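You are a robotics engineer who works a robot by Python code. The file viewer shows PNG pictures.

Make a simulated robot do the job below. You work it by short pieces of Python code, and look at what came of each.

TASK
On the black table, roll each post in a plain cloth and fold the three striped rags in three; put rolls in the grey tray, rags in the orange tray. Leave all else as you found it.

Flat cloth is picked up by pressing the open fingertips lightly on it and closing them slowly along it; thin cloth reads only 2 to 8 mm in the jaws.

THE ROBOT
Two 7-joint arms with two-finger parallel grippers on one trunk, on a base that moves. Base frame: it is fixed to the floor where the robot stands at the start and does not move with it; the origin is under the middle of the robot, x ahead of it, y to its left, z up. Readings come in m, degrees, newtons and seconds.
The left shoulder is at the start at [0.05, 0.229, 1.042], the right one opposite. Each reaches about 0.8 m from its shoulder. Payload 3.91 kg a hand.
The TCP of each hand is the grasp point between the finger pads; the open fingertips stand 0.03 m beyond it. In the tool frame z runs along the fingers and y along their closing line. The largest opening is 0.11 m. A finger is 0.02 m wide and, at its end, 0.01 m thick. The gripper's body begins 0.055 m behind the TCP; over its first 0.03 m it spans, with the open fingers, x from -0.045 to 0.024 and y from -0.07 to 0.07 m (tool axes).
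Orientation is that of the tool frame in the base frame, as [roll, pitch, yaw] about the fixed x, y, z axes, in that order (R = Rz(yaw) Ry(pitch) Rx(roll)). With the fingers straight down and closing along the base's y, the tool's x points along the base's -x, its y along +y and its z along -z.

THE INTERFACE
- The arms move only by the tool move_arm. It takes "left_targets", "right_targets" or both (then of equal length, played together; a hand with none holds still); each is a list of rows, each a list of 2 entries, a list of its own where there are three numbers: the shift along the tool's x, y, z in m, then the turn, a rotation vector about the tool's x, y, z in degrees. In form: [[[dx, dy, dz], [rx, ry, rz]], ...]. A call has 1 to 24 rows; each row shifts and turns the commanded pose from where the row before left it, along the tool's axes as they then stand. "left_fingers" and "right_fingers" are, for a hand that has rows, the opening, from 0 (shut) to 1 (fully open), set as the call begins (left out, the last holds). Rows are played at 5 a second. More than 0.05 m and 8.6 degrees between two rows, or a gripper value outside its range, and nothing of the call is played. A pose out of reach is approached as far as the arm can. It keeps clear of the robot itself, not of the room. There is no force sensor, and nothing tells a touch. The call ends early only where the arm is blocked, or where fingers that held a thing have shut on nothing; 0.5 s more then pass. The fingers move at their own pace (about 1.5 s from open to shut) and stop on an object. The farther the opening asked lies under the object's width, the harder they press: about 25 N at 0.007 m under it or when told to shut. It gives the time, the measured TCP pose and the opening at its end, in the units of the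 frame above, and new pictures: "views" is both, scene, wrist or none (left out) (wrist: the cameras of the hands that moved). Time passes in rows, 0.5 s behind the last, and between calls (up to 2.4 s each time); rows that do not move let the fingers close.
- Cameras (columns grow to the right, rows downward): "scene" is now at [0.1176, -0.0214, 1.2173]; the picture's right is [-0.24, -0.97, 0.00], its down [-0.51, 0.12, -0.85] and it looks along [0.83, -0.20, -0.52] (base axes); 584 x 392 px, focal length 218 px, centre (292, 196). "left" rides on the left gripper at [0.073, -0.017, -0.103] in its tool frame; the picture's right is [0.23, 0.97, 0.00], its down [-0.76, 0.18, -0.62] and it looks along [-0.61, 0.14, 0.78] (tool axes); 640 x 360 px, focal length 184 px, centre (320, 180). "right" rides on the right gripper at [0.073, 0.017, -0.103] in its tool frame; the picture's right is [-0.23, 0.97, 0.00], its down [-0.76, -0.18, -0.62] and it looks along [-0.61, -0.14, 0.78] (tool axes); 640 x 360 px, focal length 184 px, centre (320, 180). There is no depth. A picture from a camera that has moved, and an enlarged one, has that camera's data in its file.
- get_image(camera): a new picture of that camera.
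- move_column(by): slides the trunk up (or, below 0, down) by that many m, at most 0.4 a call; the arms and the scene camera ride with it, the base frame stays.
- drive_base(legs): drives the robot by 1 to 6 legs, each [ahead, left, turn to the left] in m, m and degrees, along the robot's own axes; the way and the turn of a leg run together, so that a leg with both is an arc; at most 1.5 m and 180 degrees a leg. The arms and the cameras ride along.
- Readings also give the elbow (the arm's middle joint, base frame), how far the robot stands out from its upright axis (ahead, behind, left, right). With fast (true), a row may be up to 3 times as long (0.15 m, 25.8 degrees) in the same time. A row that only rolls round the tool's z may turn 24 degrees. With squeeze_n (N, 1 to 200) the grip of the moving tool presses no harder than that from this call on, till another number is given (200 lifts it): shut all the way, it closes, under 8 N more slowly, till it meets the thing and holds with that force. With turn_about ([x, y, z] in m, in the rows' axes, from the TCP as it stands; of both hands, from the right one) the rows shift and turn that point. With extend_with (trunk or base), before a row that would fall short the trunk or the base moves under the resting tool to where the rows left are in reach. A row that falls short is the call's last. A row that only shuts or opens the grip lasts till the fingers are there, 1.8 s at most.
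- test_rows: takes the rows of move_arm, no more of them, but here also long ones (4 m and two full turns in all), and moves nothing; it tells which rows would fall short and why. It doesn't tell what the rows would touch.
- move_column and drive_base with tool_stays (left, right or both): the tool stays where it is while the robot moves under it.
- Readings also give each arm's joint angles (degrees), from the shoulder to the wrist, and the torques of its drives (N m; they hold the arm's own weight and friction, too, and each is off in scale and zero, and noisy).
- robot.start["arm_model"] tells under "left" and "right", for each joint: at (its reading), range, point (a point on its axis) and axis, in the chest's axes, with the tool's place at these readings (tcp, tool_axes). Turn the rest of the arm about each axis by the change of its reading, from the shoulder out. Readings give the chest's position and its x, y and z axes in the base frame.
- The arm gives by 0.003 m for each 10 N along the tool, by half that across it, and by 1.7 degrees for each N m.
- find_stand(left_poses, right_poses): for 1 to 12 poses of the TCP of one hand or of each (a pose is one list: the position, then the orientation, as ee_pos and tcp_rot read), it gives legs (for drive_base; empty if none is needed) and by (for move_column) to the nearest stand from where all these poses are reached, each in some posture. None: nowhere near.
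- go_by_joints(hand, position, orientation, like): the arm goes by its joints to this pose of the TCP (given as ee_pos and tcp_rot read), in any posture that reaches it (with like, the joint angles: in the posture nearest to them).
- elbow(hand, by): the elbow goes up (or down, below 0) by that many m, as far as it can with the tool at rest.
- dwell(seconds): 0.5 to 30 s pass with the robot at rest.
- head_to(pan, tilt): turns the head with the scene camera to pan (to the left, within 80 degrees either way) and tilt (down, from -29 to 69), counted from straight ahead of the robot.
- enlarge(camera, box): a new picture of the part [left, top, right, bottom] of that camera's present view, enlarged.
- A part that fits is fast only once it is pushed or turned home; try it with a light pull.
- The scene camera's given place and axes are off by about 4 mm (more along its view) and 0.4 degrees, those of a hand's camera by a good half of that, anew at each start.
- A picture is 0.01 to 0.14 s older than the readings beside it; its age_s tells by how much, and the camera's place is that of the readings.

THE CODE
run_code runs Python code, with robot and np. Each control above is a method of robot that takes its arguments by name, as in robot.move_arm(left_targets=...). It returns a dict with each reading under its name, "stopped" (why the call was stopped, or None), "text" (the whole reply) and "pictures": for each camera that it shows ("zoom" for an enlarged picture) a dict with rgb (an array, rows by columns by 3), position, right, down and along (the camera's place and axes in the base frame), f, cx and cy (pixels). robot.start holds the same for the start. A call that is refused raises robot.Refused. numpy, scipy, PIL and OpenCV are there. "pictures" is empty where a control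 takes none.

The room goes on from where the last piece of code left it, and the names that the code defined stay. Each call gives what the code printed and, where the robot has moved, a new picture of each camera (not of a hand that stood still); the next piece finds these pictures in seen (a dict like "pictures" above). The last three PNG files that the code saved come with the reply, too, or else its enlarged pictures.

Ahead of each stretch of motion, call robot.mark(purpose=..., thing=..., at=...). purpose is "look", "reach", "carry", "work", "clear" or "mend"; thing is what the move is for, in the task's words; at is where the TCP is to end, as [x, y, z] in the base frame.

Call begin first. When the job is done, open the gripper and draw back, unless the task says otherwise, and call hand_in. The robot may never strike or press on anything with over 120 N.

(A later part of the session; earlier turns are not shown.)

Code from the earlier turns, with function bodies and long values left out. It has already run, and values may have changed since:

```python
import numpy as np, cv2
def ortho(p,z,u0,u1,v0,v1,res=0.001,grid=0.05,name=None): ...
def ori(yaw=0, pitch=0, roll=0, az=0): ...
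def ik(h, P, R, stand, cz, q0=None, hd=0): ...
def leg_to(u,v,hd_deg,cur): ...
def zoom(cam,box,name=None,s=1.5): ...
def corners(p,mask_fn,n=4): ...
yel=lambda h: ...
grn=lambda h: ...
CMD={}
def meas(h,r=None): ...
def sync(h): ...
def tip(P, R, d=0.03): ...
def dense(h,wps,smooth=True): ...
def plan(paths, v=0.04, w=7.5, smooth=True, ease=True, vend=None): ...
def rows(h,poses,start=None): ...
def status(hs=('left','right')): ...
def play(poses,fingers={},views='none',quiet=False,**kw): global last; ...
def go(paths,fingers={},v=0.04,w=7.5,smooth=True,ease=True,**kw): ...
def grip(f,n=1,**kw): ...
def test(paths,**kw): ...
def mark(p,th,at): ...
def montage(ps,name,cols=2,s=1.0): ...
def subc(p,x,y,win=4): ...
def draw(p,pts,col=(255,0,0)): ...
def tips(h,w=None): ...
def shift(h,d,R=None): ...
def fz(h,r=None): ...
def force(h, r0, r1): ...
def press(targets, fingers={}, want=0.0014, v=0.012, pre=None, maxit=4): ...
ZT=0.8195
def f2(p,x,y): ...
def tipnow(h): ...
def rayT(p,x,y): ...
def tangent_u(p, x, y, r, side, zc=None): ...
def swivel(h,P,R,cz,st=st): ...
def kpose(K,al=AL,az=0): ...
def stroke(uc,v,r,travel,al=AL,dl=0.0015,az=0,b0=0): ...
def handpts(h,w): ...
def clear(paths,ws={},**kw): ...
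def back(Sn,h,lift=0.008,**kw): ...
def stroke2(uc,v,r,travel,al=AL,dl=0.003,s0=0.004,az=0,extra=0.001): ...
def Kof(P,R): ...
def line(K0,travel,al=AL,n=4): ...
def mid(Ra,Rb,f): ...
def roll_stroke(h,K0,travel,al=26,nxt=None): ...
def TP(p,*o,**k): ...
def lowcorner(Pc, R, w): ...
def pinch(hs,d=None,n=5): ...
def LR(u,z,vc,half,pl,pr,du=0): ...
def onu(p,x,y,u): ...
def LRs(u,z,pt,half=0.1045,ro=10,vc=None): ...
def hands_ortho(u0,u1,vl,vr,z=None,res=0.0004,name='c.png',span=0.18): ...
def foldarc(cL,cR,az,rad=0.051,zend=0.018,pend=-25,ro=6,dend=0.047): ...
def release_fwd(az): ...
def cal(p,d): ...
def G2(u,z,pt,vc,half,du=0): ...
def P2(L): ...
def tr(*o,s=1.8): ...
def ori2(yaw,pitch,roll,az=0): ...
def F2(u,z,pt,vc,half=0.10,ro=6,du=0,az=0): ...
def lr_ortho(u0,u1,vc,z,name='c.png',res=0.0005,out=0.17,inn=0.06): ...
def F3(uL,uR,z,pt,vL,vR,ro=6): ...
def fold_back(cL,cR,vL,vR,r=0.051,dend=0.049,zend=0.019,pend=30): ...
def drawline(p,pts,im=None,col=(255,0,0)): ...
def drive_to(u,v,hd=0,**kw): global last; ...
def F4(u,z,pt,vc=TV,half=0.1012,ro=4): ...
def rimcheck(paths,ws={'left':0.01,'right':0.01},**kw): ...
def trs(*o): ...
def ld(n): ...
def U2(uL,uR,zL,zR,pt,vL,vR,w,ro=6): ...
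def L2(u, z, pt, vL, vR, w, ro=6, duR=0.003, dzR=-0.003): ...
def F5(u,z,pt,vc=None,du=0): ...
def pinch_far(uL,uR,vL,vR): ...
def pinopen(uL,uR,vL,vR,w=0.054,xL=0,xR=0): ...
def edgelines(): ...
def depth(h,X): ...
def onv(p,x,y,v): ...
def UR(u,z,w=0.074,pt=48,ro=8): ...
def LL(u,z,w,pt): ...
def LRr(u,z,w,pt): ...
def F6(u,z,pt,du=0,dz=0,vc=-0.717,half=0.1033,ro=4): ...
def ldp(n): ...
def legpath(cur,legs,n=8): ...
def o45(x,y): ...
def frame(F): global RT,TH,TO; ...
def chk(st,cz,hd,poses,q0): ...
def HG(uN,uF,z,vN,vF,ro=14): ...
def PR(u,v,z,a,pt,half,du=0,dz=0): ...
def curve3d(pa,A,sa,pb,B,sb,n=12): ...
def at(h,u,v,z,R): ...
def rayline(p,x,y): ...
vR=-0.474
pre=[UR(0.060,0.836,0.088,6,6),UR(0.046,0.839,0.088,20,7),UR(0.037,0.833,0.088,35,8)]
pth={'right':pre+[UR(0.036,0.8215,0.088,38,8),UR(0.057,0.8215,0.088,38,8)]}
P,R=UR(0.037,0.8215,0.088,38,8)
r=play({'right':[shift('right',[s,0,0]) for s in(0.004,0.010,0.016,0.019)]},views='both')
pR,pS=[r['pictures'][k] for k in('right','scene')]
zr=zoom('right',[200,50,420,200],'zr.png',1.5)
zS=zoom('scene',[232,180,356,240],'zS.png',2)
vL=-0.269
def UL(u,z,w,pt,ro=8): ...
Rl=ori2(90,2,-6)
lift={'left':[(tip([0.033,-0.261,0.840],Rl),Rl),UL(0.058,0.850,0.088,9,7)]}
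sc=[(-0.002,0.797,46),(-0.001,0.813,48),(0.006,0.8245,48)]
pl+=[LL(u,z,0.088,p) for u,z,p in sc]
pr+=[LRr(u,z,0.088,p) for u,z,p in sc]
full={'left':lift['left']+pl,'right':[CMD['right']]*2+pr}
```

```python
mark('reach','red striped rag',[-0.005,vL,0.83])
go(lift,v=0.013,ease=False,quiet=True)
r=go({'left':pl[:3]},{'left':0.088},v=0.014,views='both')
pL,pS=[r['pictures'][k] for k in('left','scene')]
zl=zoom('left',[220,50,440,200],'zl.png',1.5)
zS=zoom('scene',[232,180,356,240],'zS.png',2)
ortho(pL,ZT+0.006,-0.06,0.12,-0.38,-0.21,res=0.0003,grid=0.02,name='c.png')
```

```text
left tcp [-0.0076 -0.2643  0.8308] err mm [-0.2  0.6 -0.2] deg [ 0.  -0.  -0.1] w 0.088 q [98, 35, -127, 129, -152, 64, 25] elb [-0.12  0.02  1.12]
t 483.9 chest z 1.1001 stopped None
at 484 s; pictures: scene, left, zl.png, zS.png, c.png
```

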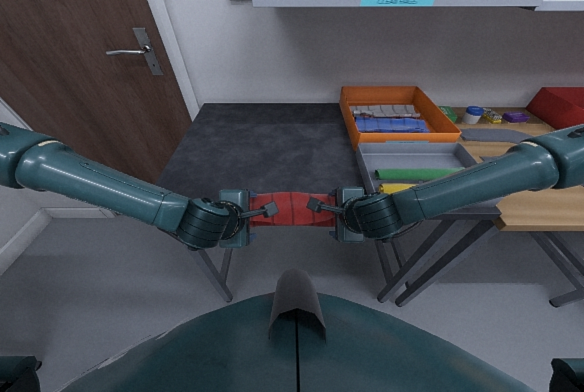

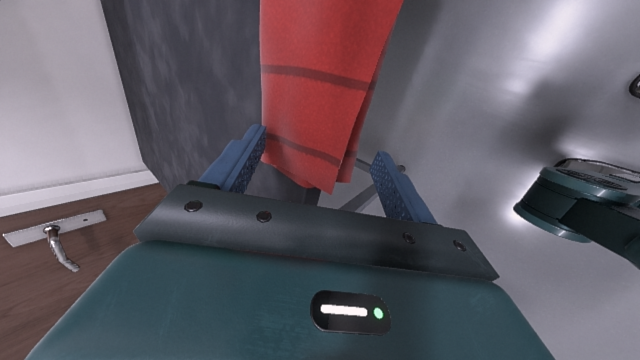

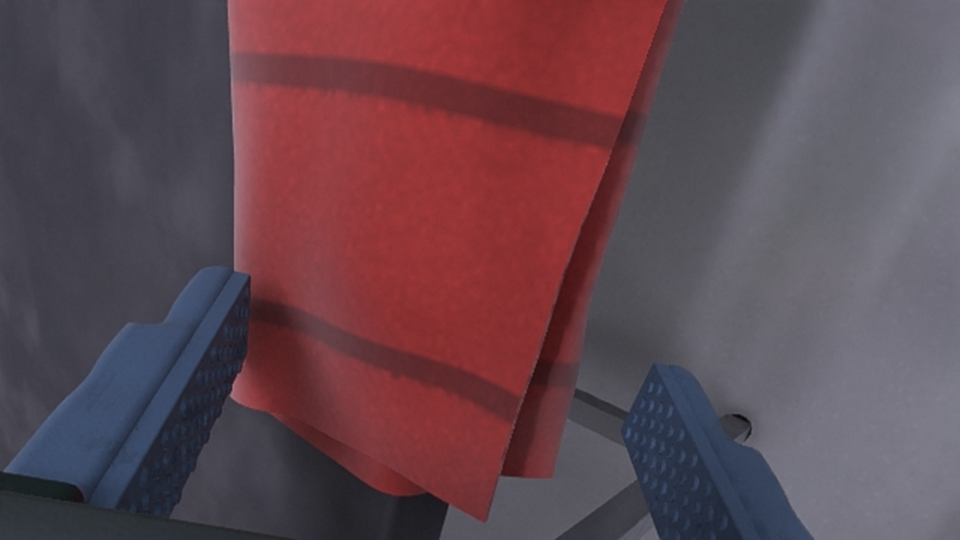

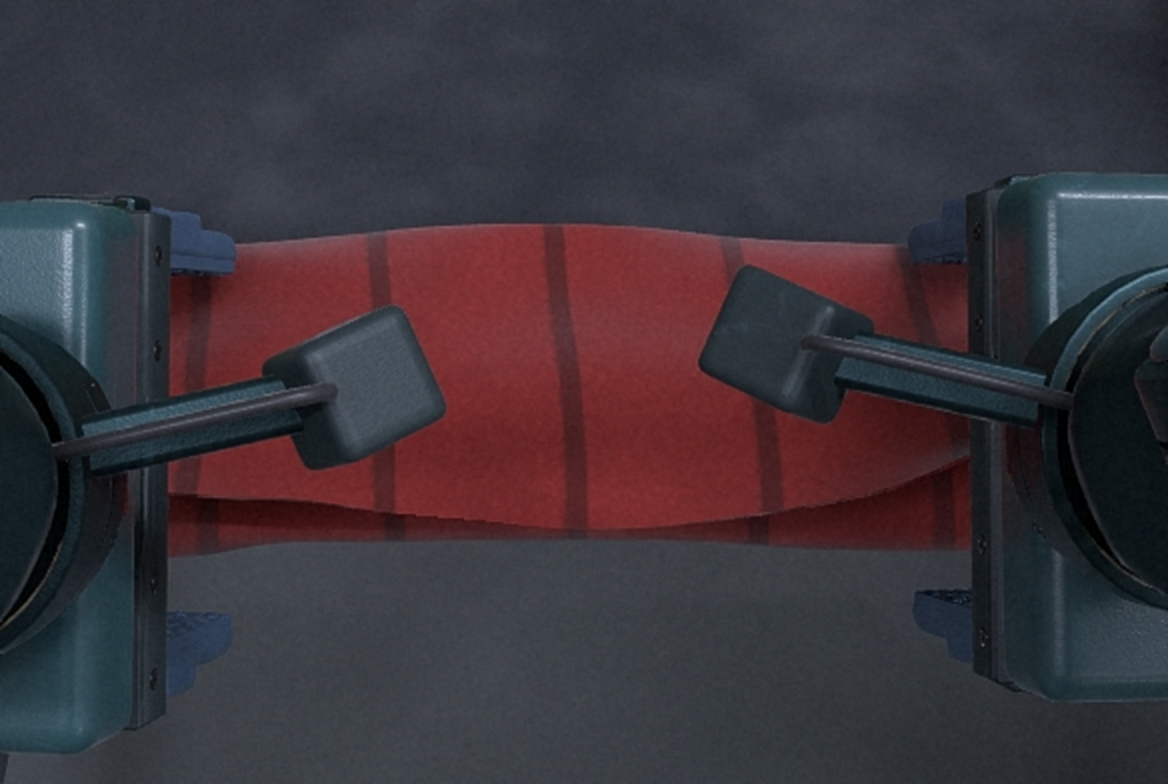

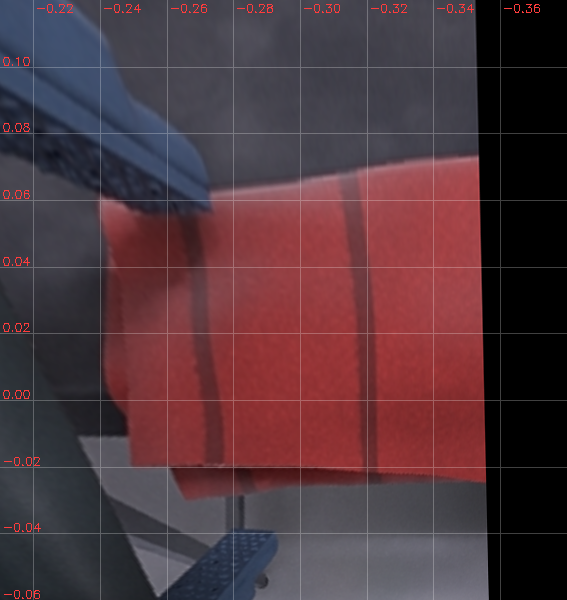

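```python
mark('reach','red striped rag',[0.013,vL,0.877])
pl2=[LL(-0.012,0.779,0.088,41)]+pl[3:]
pr2=pr[2:]
r=go({'left':pl2,'right':pr2},v=0.010,views='both')
pL,pR,pS=[r['pictures'][k] for k in('left','right','scene')]
zl=zoom('left',[260,50,460,200],None); zr=zoom('right',[180,50,380,200],None)
montage([zl['rgb'],zr['rgb']],'c.png',cols=2)
```

```text
left tcp [ 0.0133 -0.264   0.8773] err mm [-0.1  0.8  0.2] deg [ 0.1  0.3 -0.2] w 0.088 q [102, 37, -125, 131, -154, 68, 24] elb [-0.13  0.03  1.14]
right tcp [ 0.0137 -0.4778  0.8779] err mm [0.3 0.4 0.8] deg [0.  0.3 0.3] w 0.088 q [101, 37, -123, 131, -154, 68, 23] elb [-0.13 -0.77  1.14]
t 486.2 chest z 1.1006 stopped None
at 486 s; pictures: scene, right, left, c.png
```

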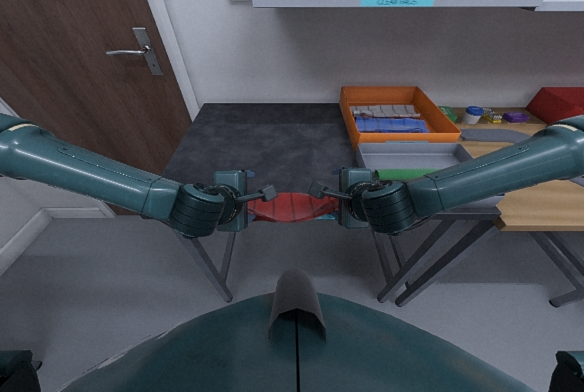

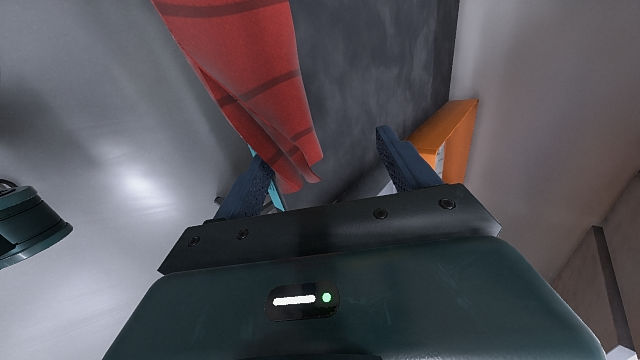

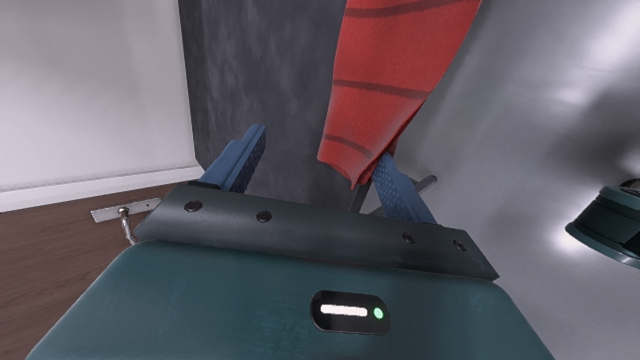

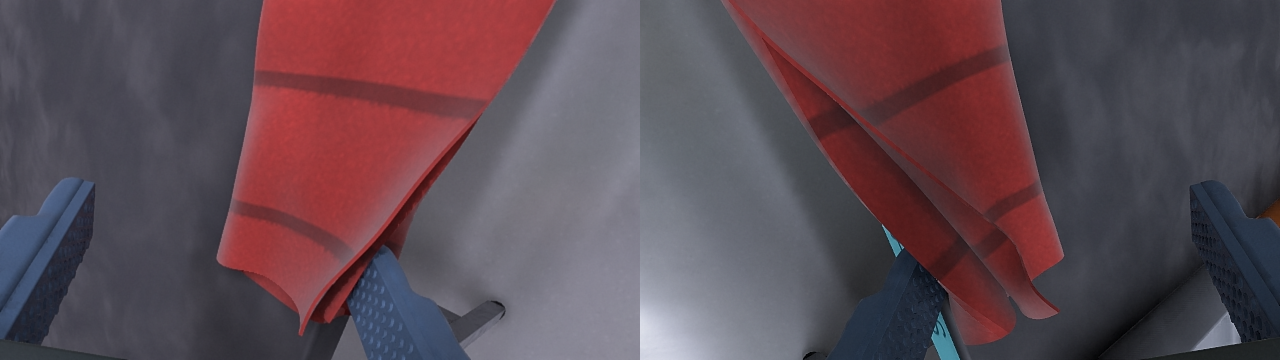

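```python
zl=zoom('left',[335,115,435,200],'zl.png',1.7); zr=zoom('right',[220,100,335,200],'zr.png',1.7)
zS=zoom('scene',[232,180,356,240],'zS.png',2)
```

```text
at 486 s; pictures: zl.png, zr.png, zS.png
```

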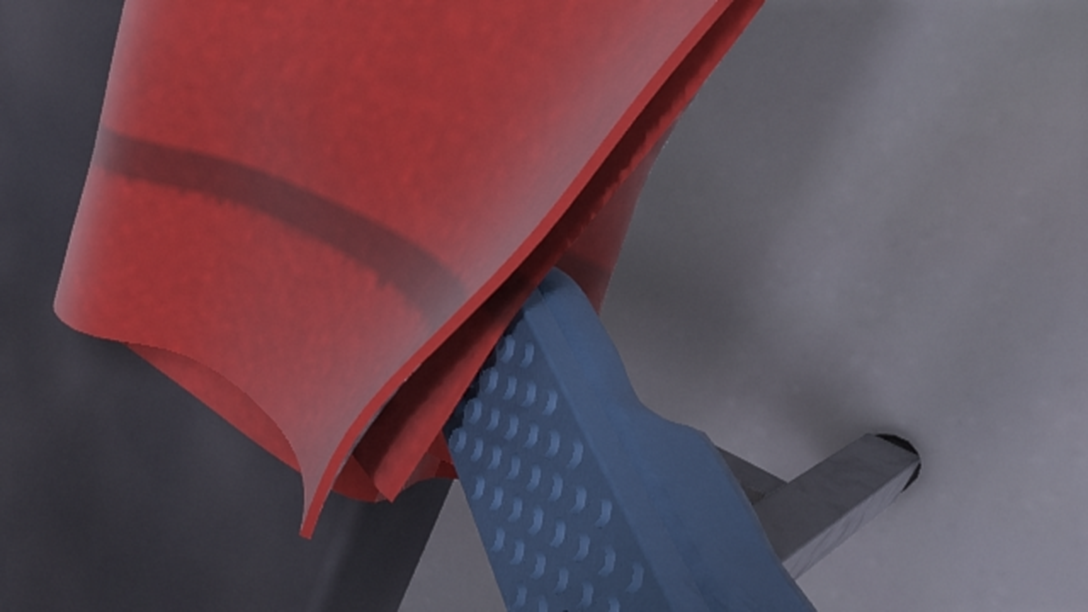

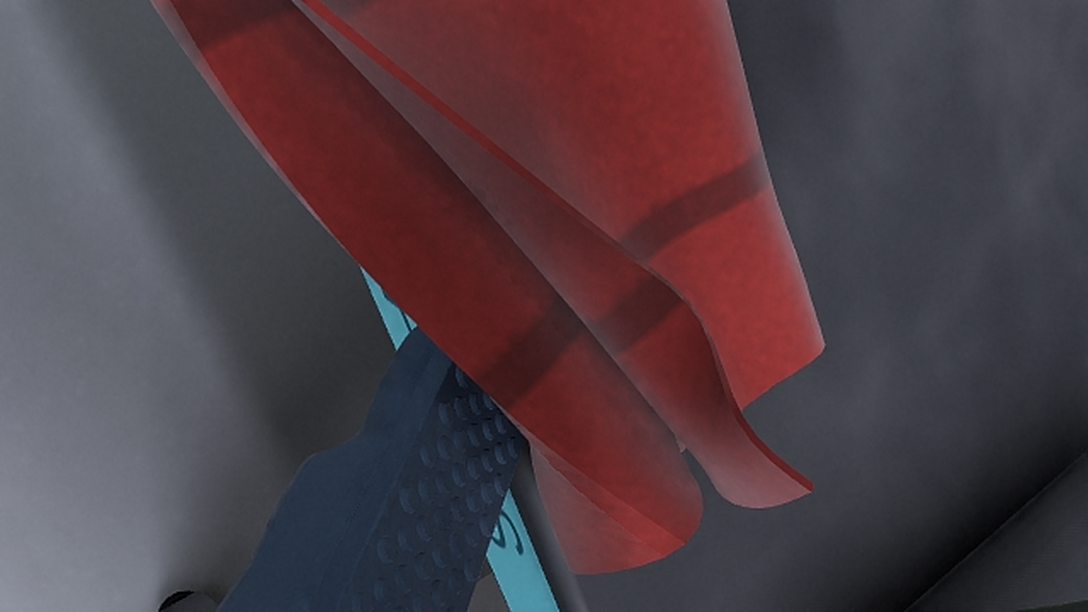

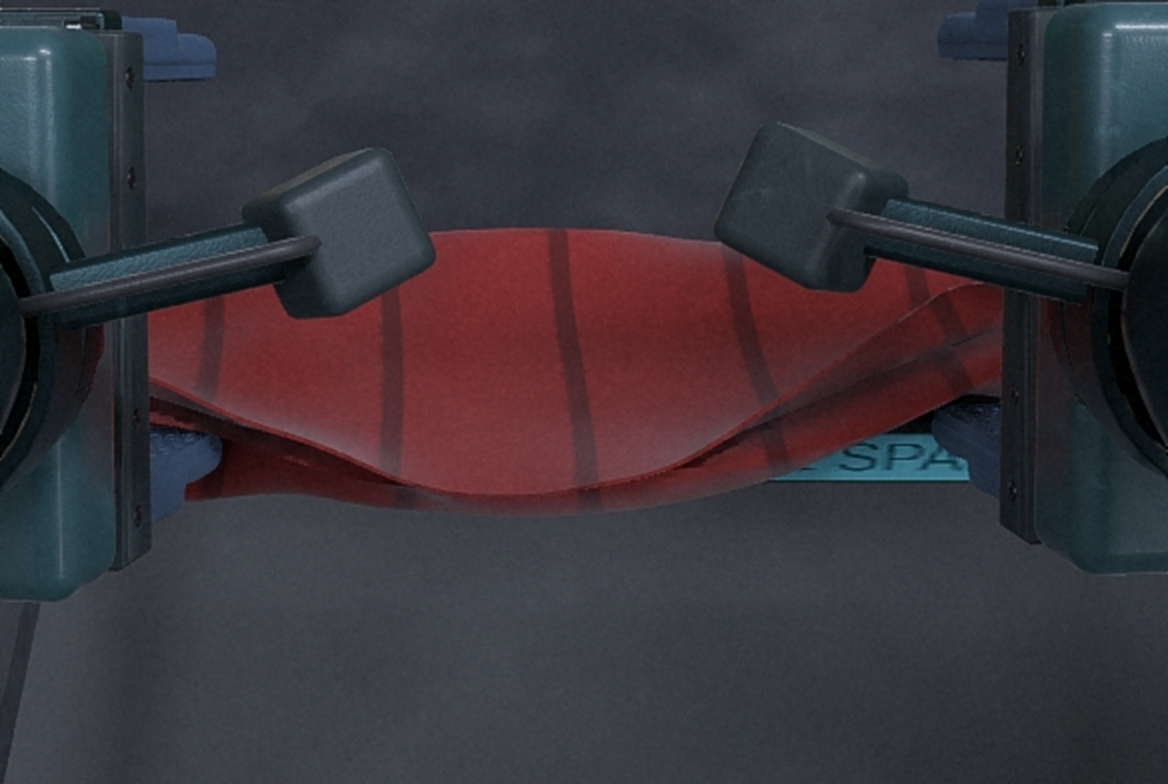

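```python
mark('mend','red striped rag',[-0.002,vL,0.833])
back=[(-0.001,0.813,48),(-0.005,0.797,45),(-0.019,0.781,40)]
r=go({'left':[LL(u,z,0.088,p) for u,z,p in back],'right':[LRr(u,z,0.088,p) for u,z,p in back]},v=0.011,views='both')
pL,pR,pS=[r['pictures'][k] for k in('left','right','scene')]
hands_ortho(-0.06,0.12,vL,vR,z=ZT+0.006,res=0.0004,span=0.2)
zl=zoom('left',[240,50,420,210],None); zr=zoom('right',[220,50,400,210],None)
montage([zl['rgb'],zr['rgb']],'c2.png',cols=2)
zS=zoom('scene',[232,180,356,240],'zS.png',2)
```

```text
left tcp [-0.0046 -0.2648  0.8326] err mm [-0.2  0.1  0.6] deg [-0.  -0.2 -0.1] w 0.088 q [98, 36, -126, 129, -152, 65, 24] elb [-0.12  0.02  1.12]
right tcp [-0.0042 -0.4782  0.8319] err mm [ 0.2 -0.1 -0.1] deg [0.1 0.1 0.1] w 0.088 q [97, 36, -126, 129, -152, 65, 24] elb [-0.12 -0.77  1.12]
t 488.5 chest z 1.1011 stopped None
at 489 s; pictures: scene, right, left, c.png, c2.png, zS.png
```

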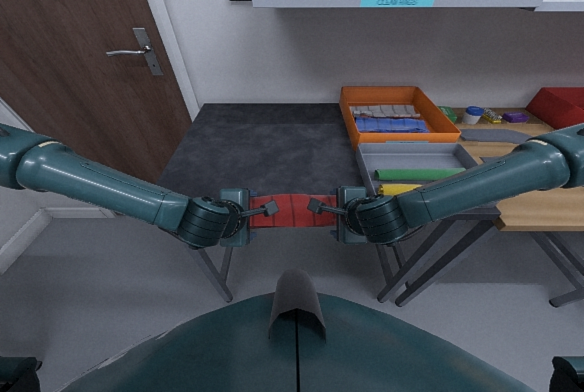

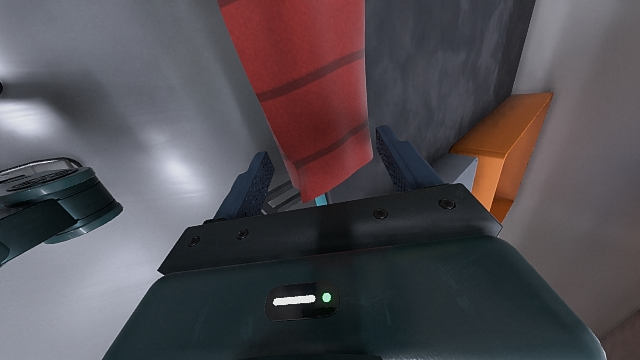

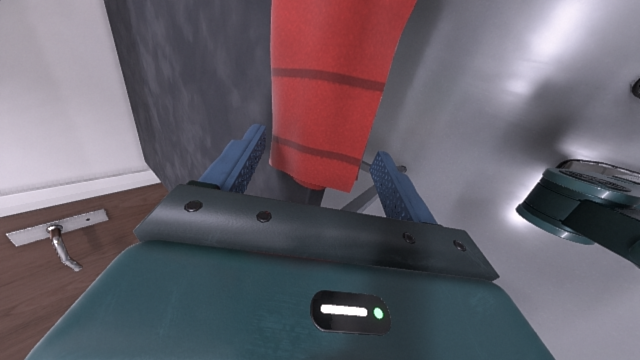

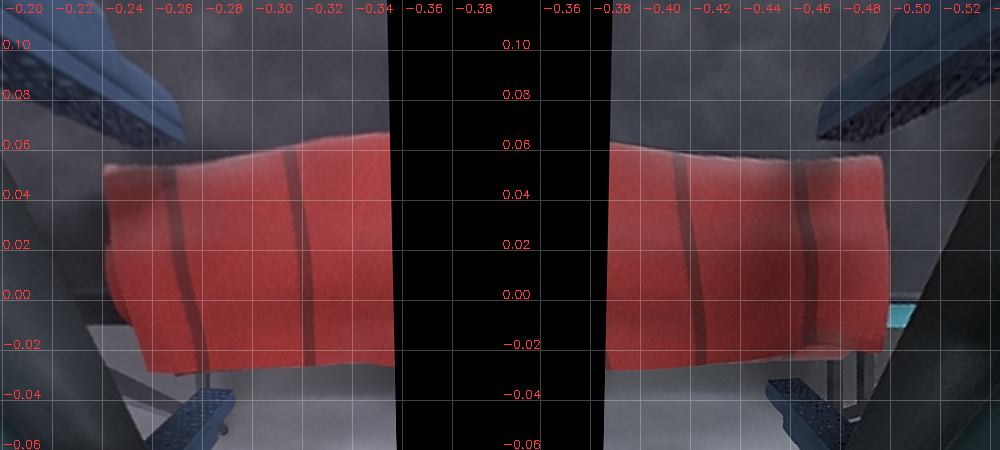

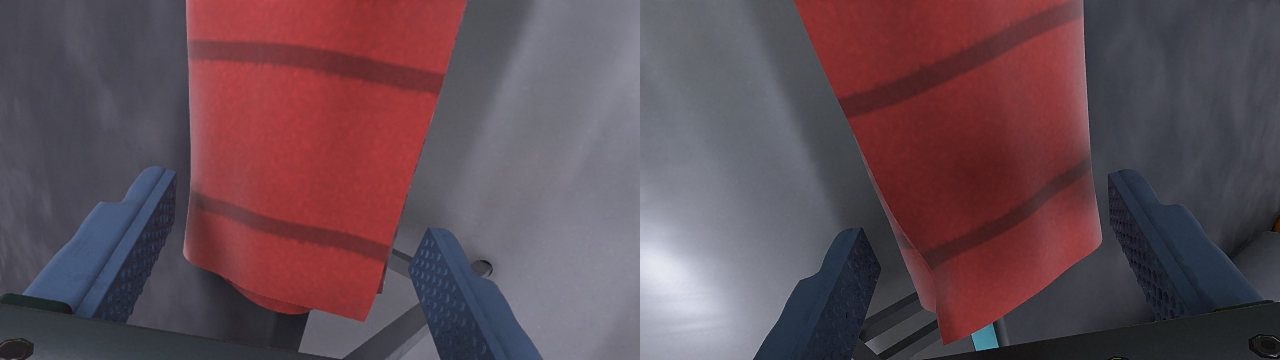

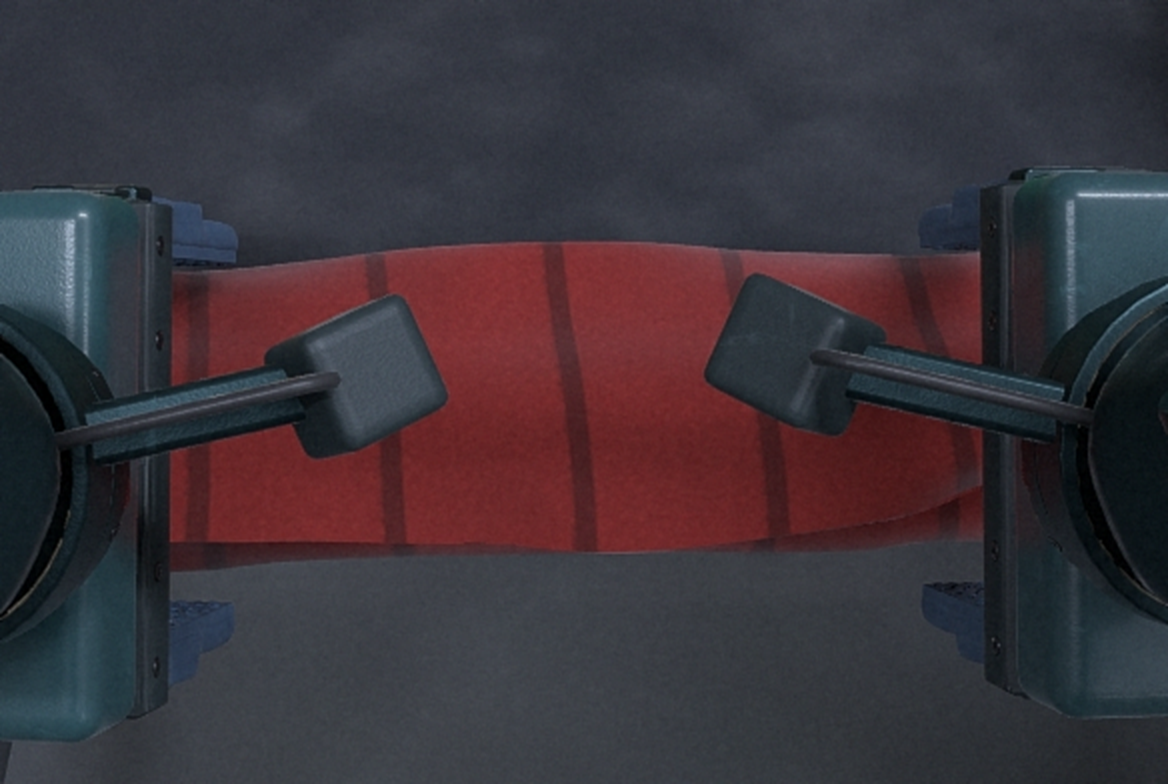

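```python
print('E2 s1',trs((zl,390,251,1),(zS,197,542,2)))
print('E2 s5',trs((zr,288,259,1),(zS,968,487,2)))
print('E2 s2',trs((zl,441,84,1),(zS,395,544,2)))
print('c2 s1',trs((zl,191,199,1),(zS,200,271,2)))
print('c2 s5',trs((zr,448,165,1),(zS,905,254,2)))
print('c1 s1',rayline(zS,195/2,568/2)); print('c1 s5',rayline(zS,950/2,541/2))
print('c1 L end',rayline(zl,384,291)); print('c1 R',rayline(zr,284,312))
```

```text
E2 s1 (array([-0.0248, -0.278 ,  0.814 ]), [0.0008, 0.0008])
E2 s5 (array([-0.0085, -0.4763,  0.8108]), [0.0027, 0.0027])
E2 s2 (array([-0.0127, -0.3252,  0.793 ]), [0.0021, 0.0021])
c2 s1 (array([ 0.0443, -0.2723,  0.8361]), [0.003, 0.003])
c2 s5 (array([ 0.0892, -0.4751,  0.7957]), [0.0011, 0.0011])
c1 s1 [[-0.0306, -0.2782, 0.81], [-0.024, -0.2761, 0.8], [-0.0174, -0.2739, 0.79], [-0.0108, -0.2718, 0.78]]
c1 s5 [[-0.0224, -0.4718, 0.81], [-0.0156, -0.474, 0.8], [-0.0088, -0.4763, 0.79], [-0.0021, -0.4785, 0.78]]
c1 L end [[-0.0258, -0.2624, 0.81], [-0.0225, -0.2573, 0.8], [-0.0192, -0.2523, 0.79], [-0.0159, -0.2472, 0.78]]
c1 R [[-0.0177, -0.4914, 0.81], [-0.0139, -0.4974, 0.8], [-0.0101, -0.5035, 0.79], [-0.0062, -0.5096, 0.78]]
at 489 s; pictures: none, as the robot has not moved
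```

```python
mark('mend','red striped rag',[0.005,vL,0.819])
Pl,Rl=UL(0.039,0.8228,0.088,38); Pr,Rr=UR(0.042,0.8215,0.088,38)
press({'left':(Pl+Rl[:,2]*0.03,Rl),'right':(Pr+Rr[:,2]*0.03,Rr)},want=0.0013,v=0.007,pre={'left':[UL(0.040,0.835,0.088,39)],'right':[UR(0.043,0.835,0.088,39)]})
r=play({'left':[shift('left',[s,0,0]) for s in(0.004,0.010,0.016,0.020)],'right':[shift('right',[s,0,0]) for s in(0.002,0.005,0.008,0.010)]},views='both')
pL,pR,pS=[r['pictures'][k] for k in('left','right','scene')]
hands_ortho(-0.06,0.12,vL,vR,z=ZT+0.004,res=0.0004,span=0.2)
zl=zoom('left',[240,50,420,210],None); zr=zoom('right',[220,50,400,210],None)
montage([zl['rgb'],zr['rgb']],'c2.png',cols=2)
zS=zoom('scene',[232,180,356,240],'zS.png',2)
```

```text
{'left': (np.float64(0.9), [0.2, -0.7, -2.0], 0.7966), 'right': (np.float64(0.8), [-1.1, -1.6, -0.5], 0.7952)}
{'left': (np.float64(1.2), [-0.0, -0.5, -1.7], 0.7965), 'right': (np.float64(1.4), [-1.5, -1.6, -0.9], 0.7953)}
left tcp [ 0.0054 -0.265   0.8198] err mm [-0.6 -0.1  1.1] deg [-0.1 -0.1 -0. ] w 0.088 q [97, 35, -127, 125, -150, 61, 23] elb [-0.12  0.02  1.12]
right tcp [-0.0006 -0.4779  0.8183] err mm [0.4 0.3 1. ] deg [ 0.  -0.2  0.2] w 0.088 q [96, 35, -126, 126, -151, 63, 23] elb [-0.12 -0.77  1.11]
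t 491.8 chest z 1.1006 stopped None
at 492 s; pictures: scene, right, left, c.png, c2.png, zS.png
```

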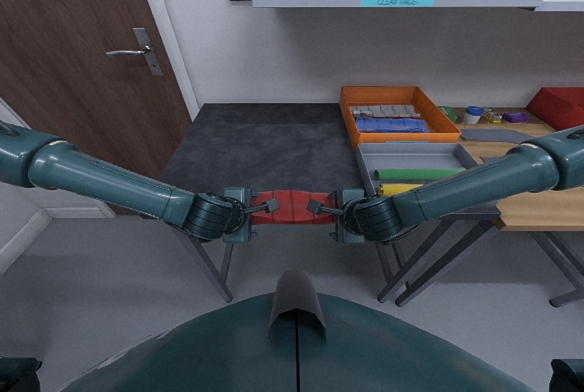

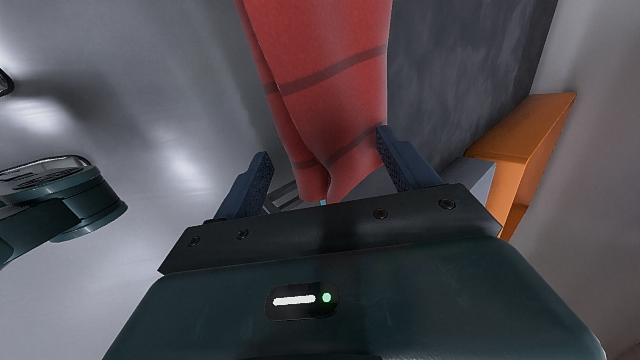

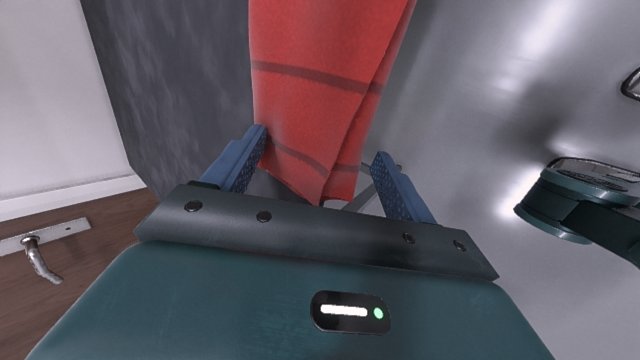

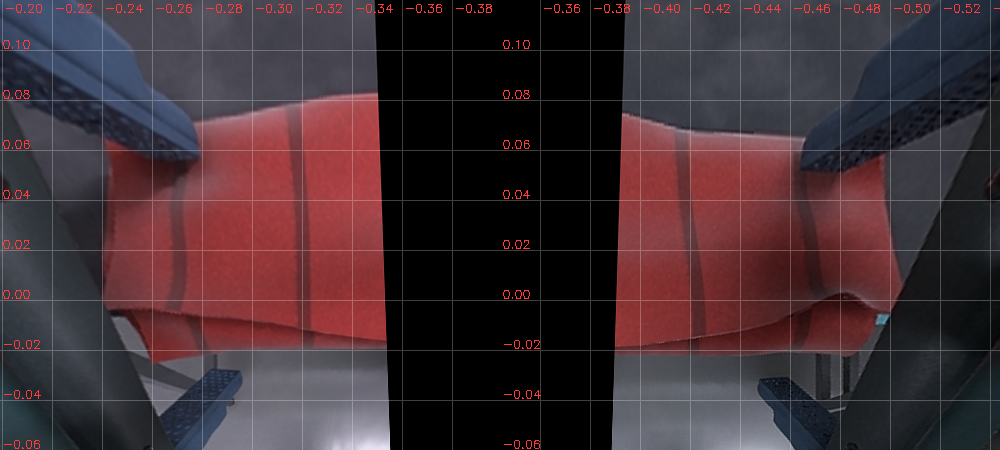

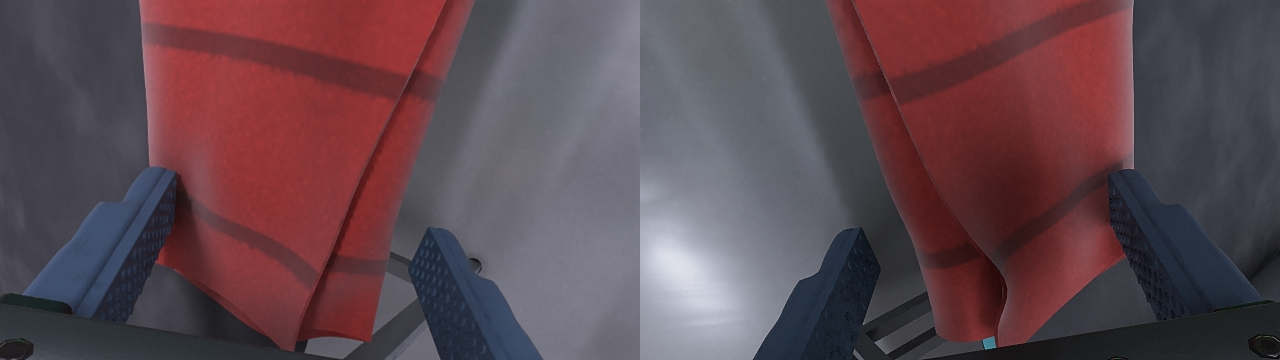

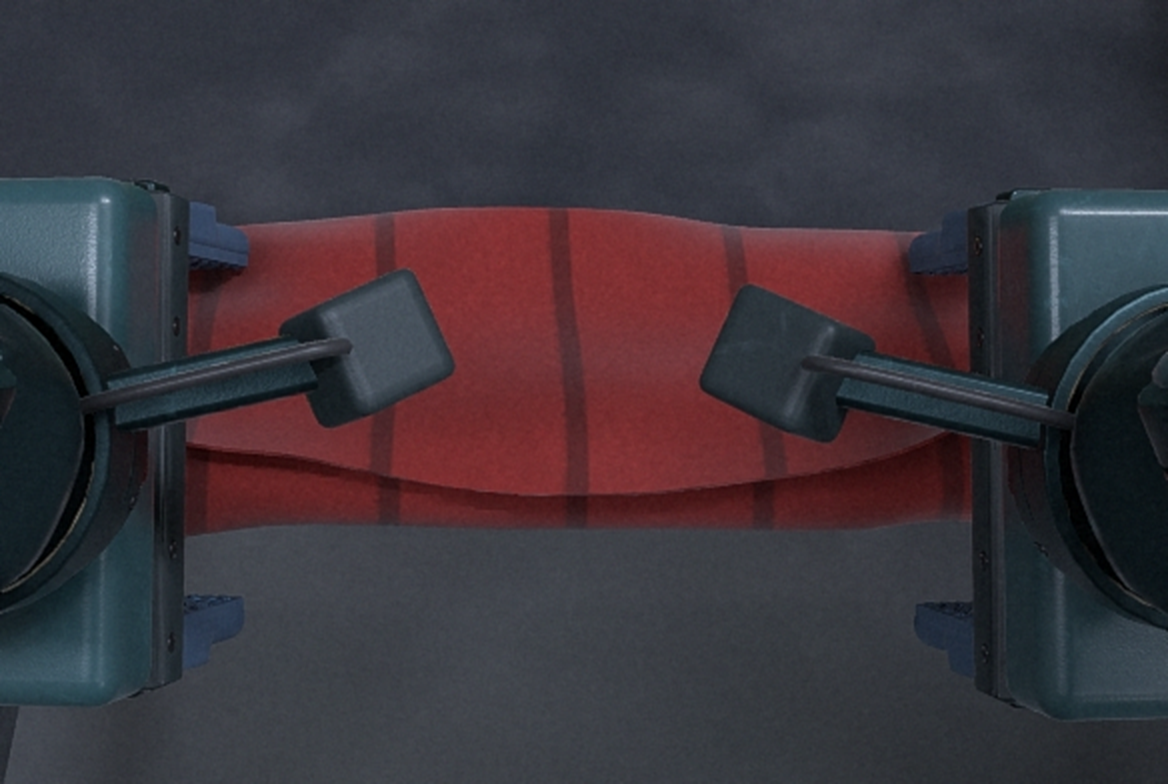

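```python
mark('reach','red striped rag',[0.003,vL,0.835])
r=go({'left':[UL(0.058,0.829,0.088,39),LL(-0.004,0.783,0.088,44)],'right':[UR(0.051,0.828,0.088,39),LRr(-0.004,0.783,0.088,44)]},v=0.009,views='both')
pL,pR,pS=[r['pictures'][k] for k in('left','right','scene')]
hands_ortho(-0.06,0.12,vL,vR,z=ZT+0.004,res=0.0004,span=0.2)
zl=zoom('left',[260,70,420,220],None); zr=zoom('right',[220,70,380,220],None)
montage([zl['rgb'],zr['rgb']],'c2.png',cols=2)
zS=zoom('scene',[232,180,356,240],'zS.png',2)
```

```text
left tcp [ 0.007  -0.2652  0.8355] err mm [ 0.  -0.3  0.6] deg [ 0.  -0.  -0.1] w 0.088 q [96, 35, -126, 128, -157, 66, 25] elb [-0.12  0.02  1.12]
right tcp [ 0.0068 -0.4785  0.8354] err mm [-0.2 -0.3  0.5] deg [-0.1  0.1  0.2] w 0.088 q [96, 35, -126, 128, -157, 66, 25] elb [-0.12 -0.77  1.12]
t 493.1 chest z 1.1014 stopped None
at 493 s; pictures: scene, right, left, c.png, c2.png, zS.png
```

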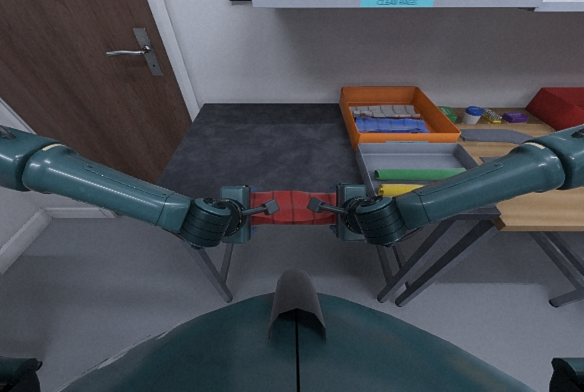

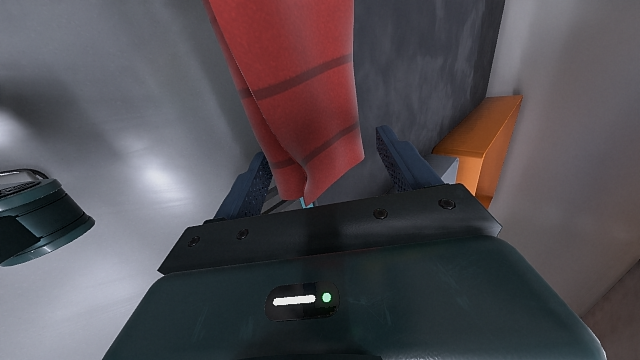

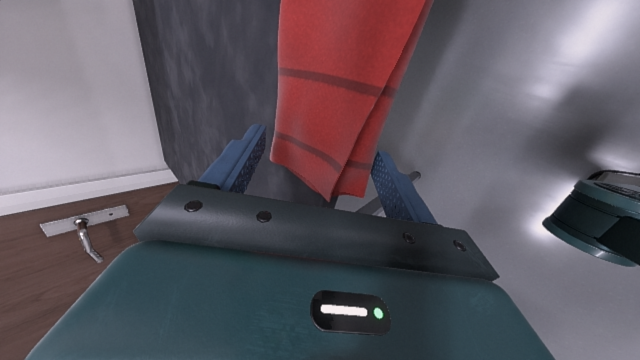

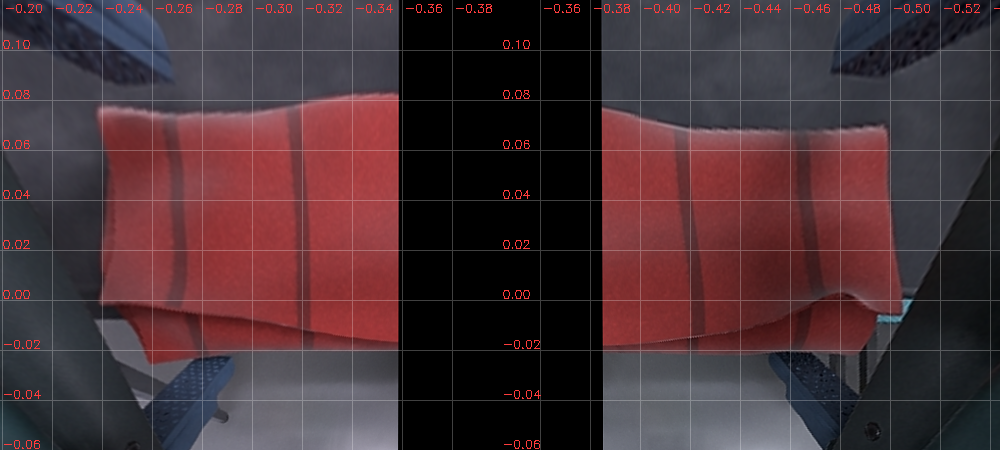

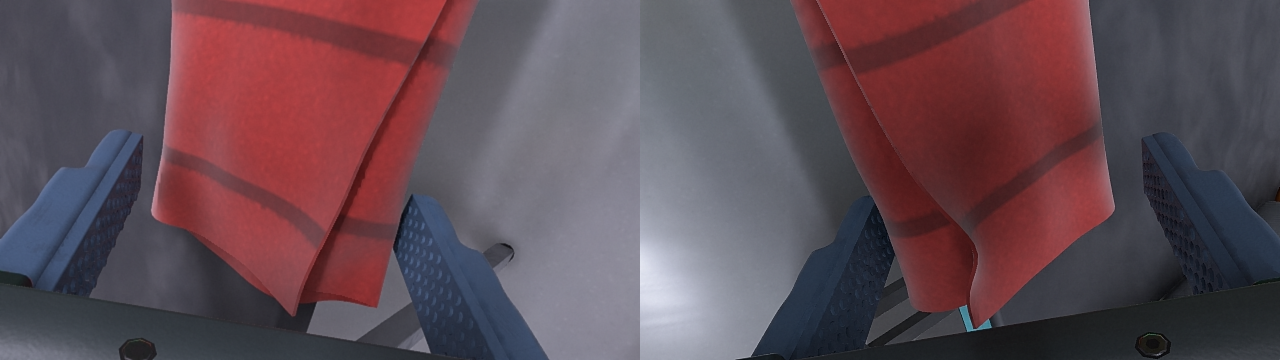

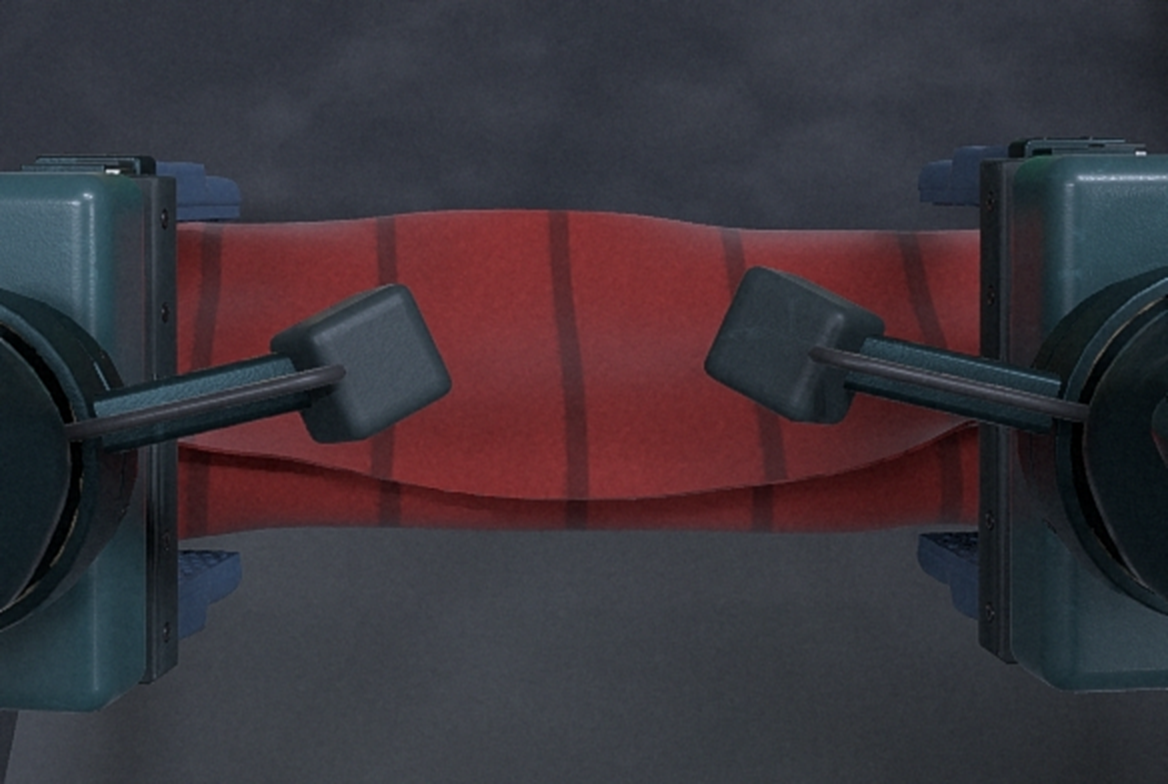

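```python
mark('reach','red striped rag',[0.007,vL,0.868])
up=[(-0.004,0.798,46.5),(-0.003,0.809,48),(0.000,0.8155,48)]
r=go({'left':[LL(u,z,0.088,p) for u,z,p in up],'right':[LRr(u,z,0.088,p) for u,z,p in up]},v=0.009,views='both')
pL,pR,pS=[r['pictures'][k] for k in('left','right','scene')]
zl=zoom('left',[325,105,445,205],'zl.png',1.5); zr=zoom('right',[205,105,335,205],'zr.png',1.5)
zS=zoom('scene',[232,180,356,240],'zS.png',2)
```

```text
left tcp [ 0.0072 -0.2645  0.8687] err mm [-0.2  0.3  0.6] deg [-0.   0.1 -0.2] w 0.088 q [100, 36, -125, 132, -157, 69, 25] elb [-0.12  0.03  1.14]
right tcp [ 0.0082 -0.4783  0.8687] err mm [ 0.8 -0.1  0.6] deg [-0.1  0.2  0.2] w 0.088 q [99, 37, -124, 131, -157, 70, 24] elb [-0.12 -0.77  1.13]
t 494.5 chest z 1.1011 stopped None
at 495 s; pictures: scene, right, left, zl.png, zr.png, zS.png
```

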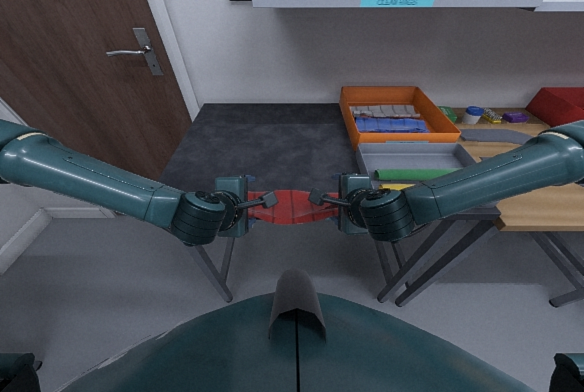

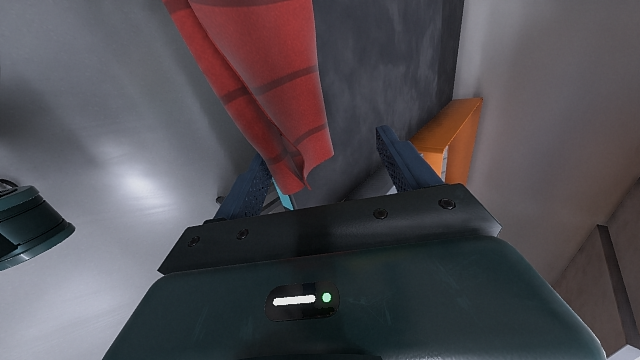

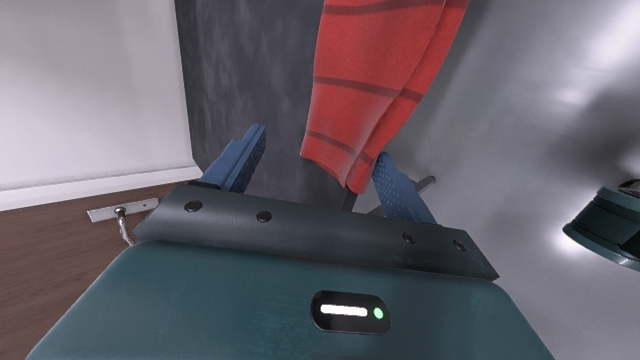

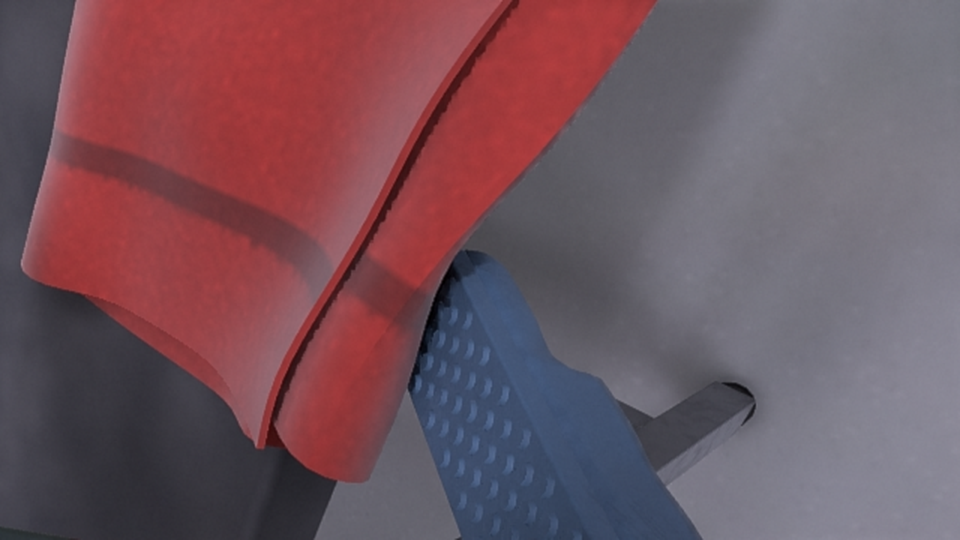

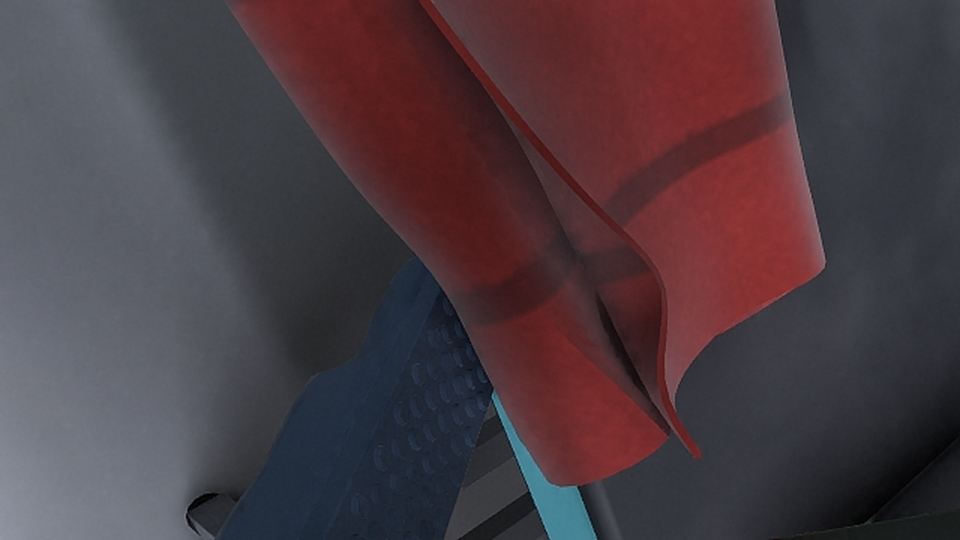

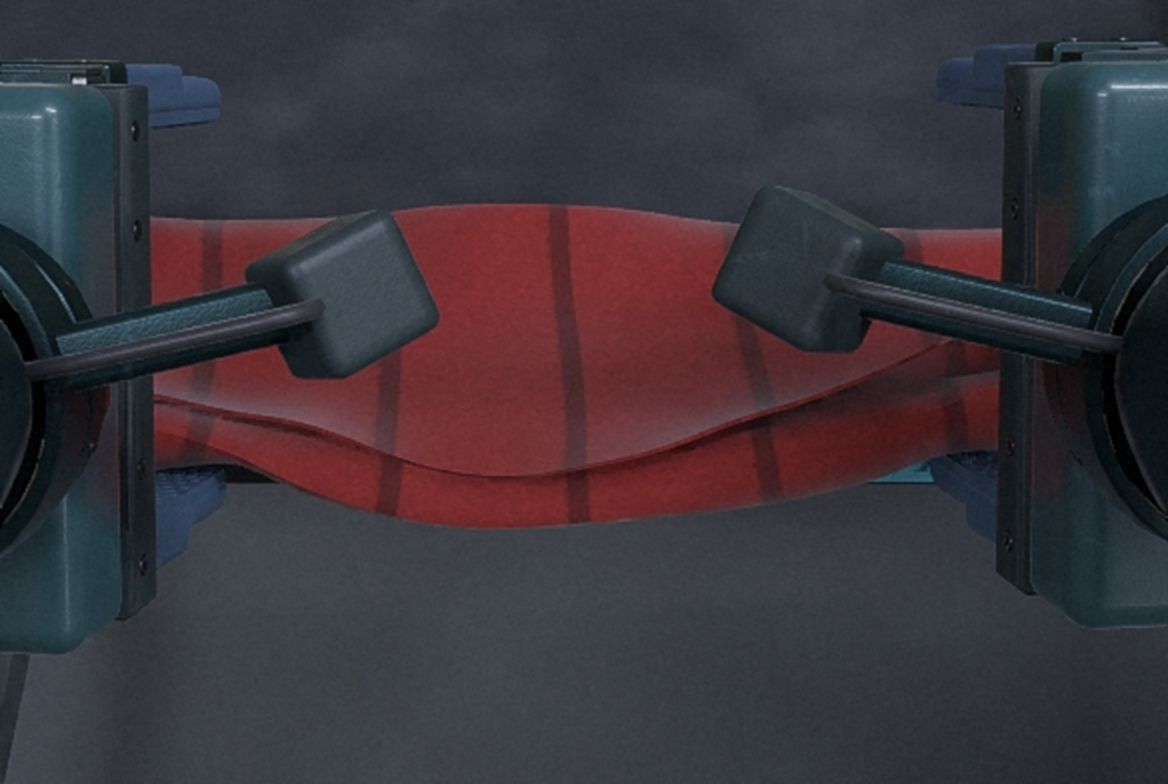

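```python
mark('reach','red striped rag',[-0.014,vL,0.845])
nn=np.array([np.cos(np.radians(48)),0,np.sin(np.radians(48))])
zz=np.array([np.sin(np.radians(48)),0,-np.cos(np.radians(48))])
r=play({h:[shift(h,-nn*s+zz*0.001*k) for k,s in zip((0.5,1,1,1),(0.008,0.0155,0.0225,0.027))] for h in CMD},{'left':0.026,'right':0.026},squeeze_n=200,views='both')
pL,pR,pS=[r['pictures'][k] for k in('left','right','scene')]
zl=zoom('left',[280,95,400,195],'zl.png',1.5); zr=zoom('right',[245,95,365,195],'zr.png',1.5)
print(tipnow('left'),tipnow('right'))
```

```text
left tcp [-0.0099 -0.2649  0.8479] err mm [ 0.1 -0.1  0.6] deg [ 0.  -0.  -0.2] w 0.026 q [97, 35, -128, 133, -162, 72, 29] elb [-0.12  0.02  1.12]
right tcp [-0.0101 -0.4782  0.8476] err mm [-0.1 -0.   0.3] deg [-0.1  0.2  0.2] w 0.0265 q [96, 35, -127, 133, -162, 72, 28] elb [-0.12 -0.77  1.12]
t 495.7 chest z 1.1014 stopped None
[ 0.0121 -0.269   0.8275] [ 0.0121 -0.474   0.8275]
at 496 s; pictures: scene, right, left, zl.png, zr.png
```

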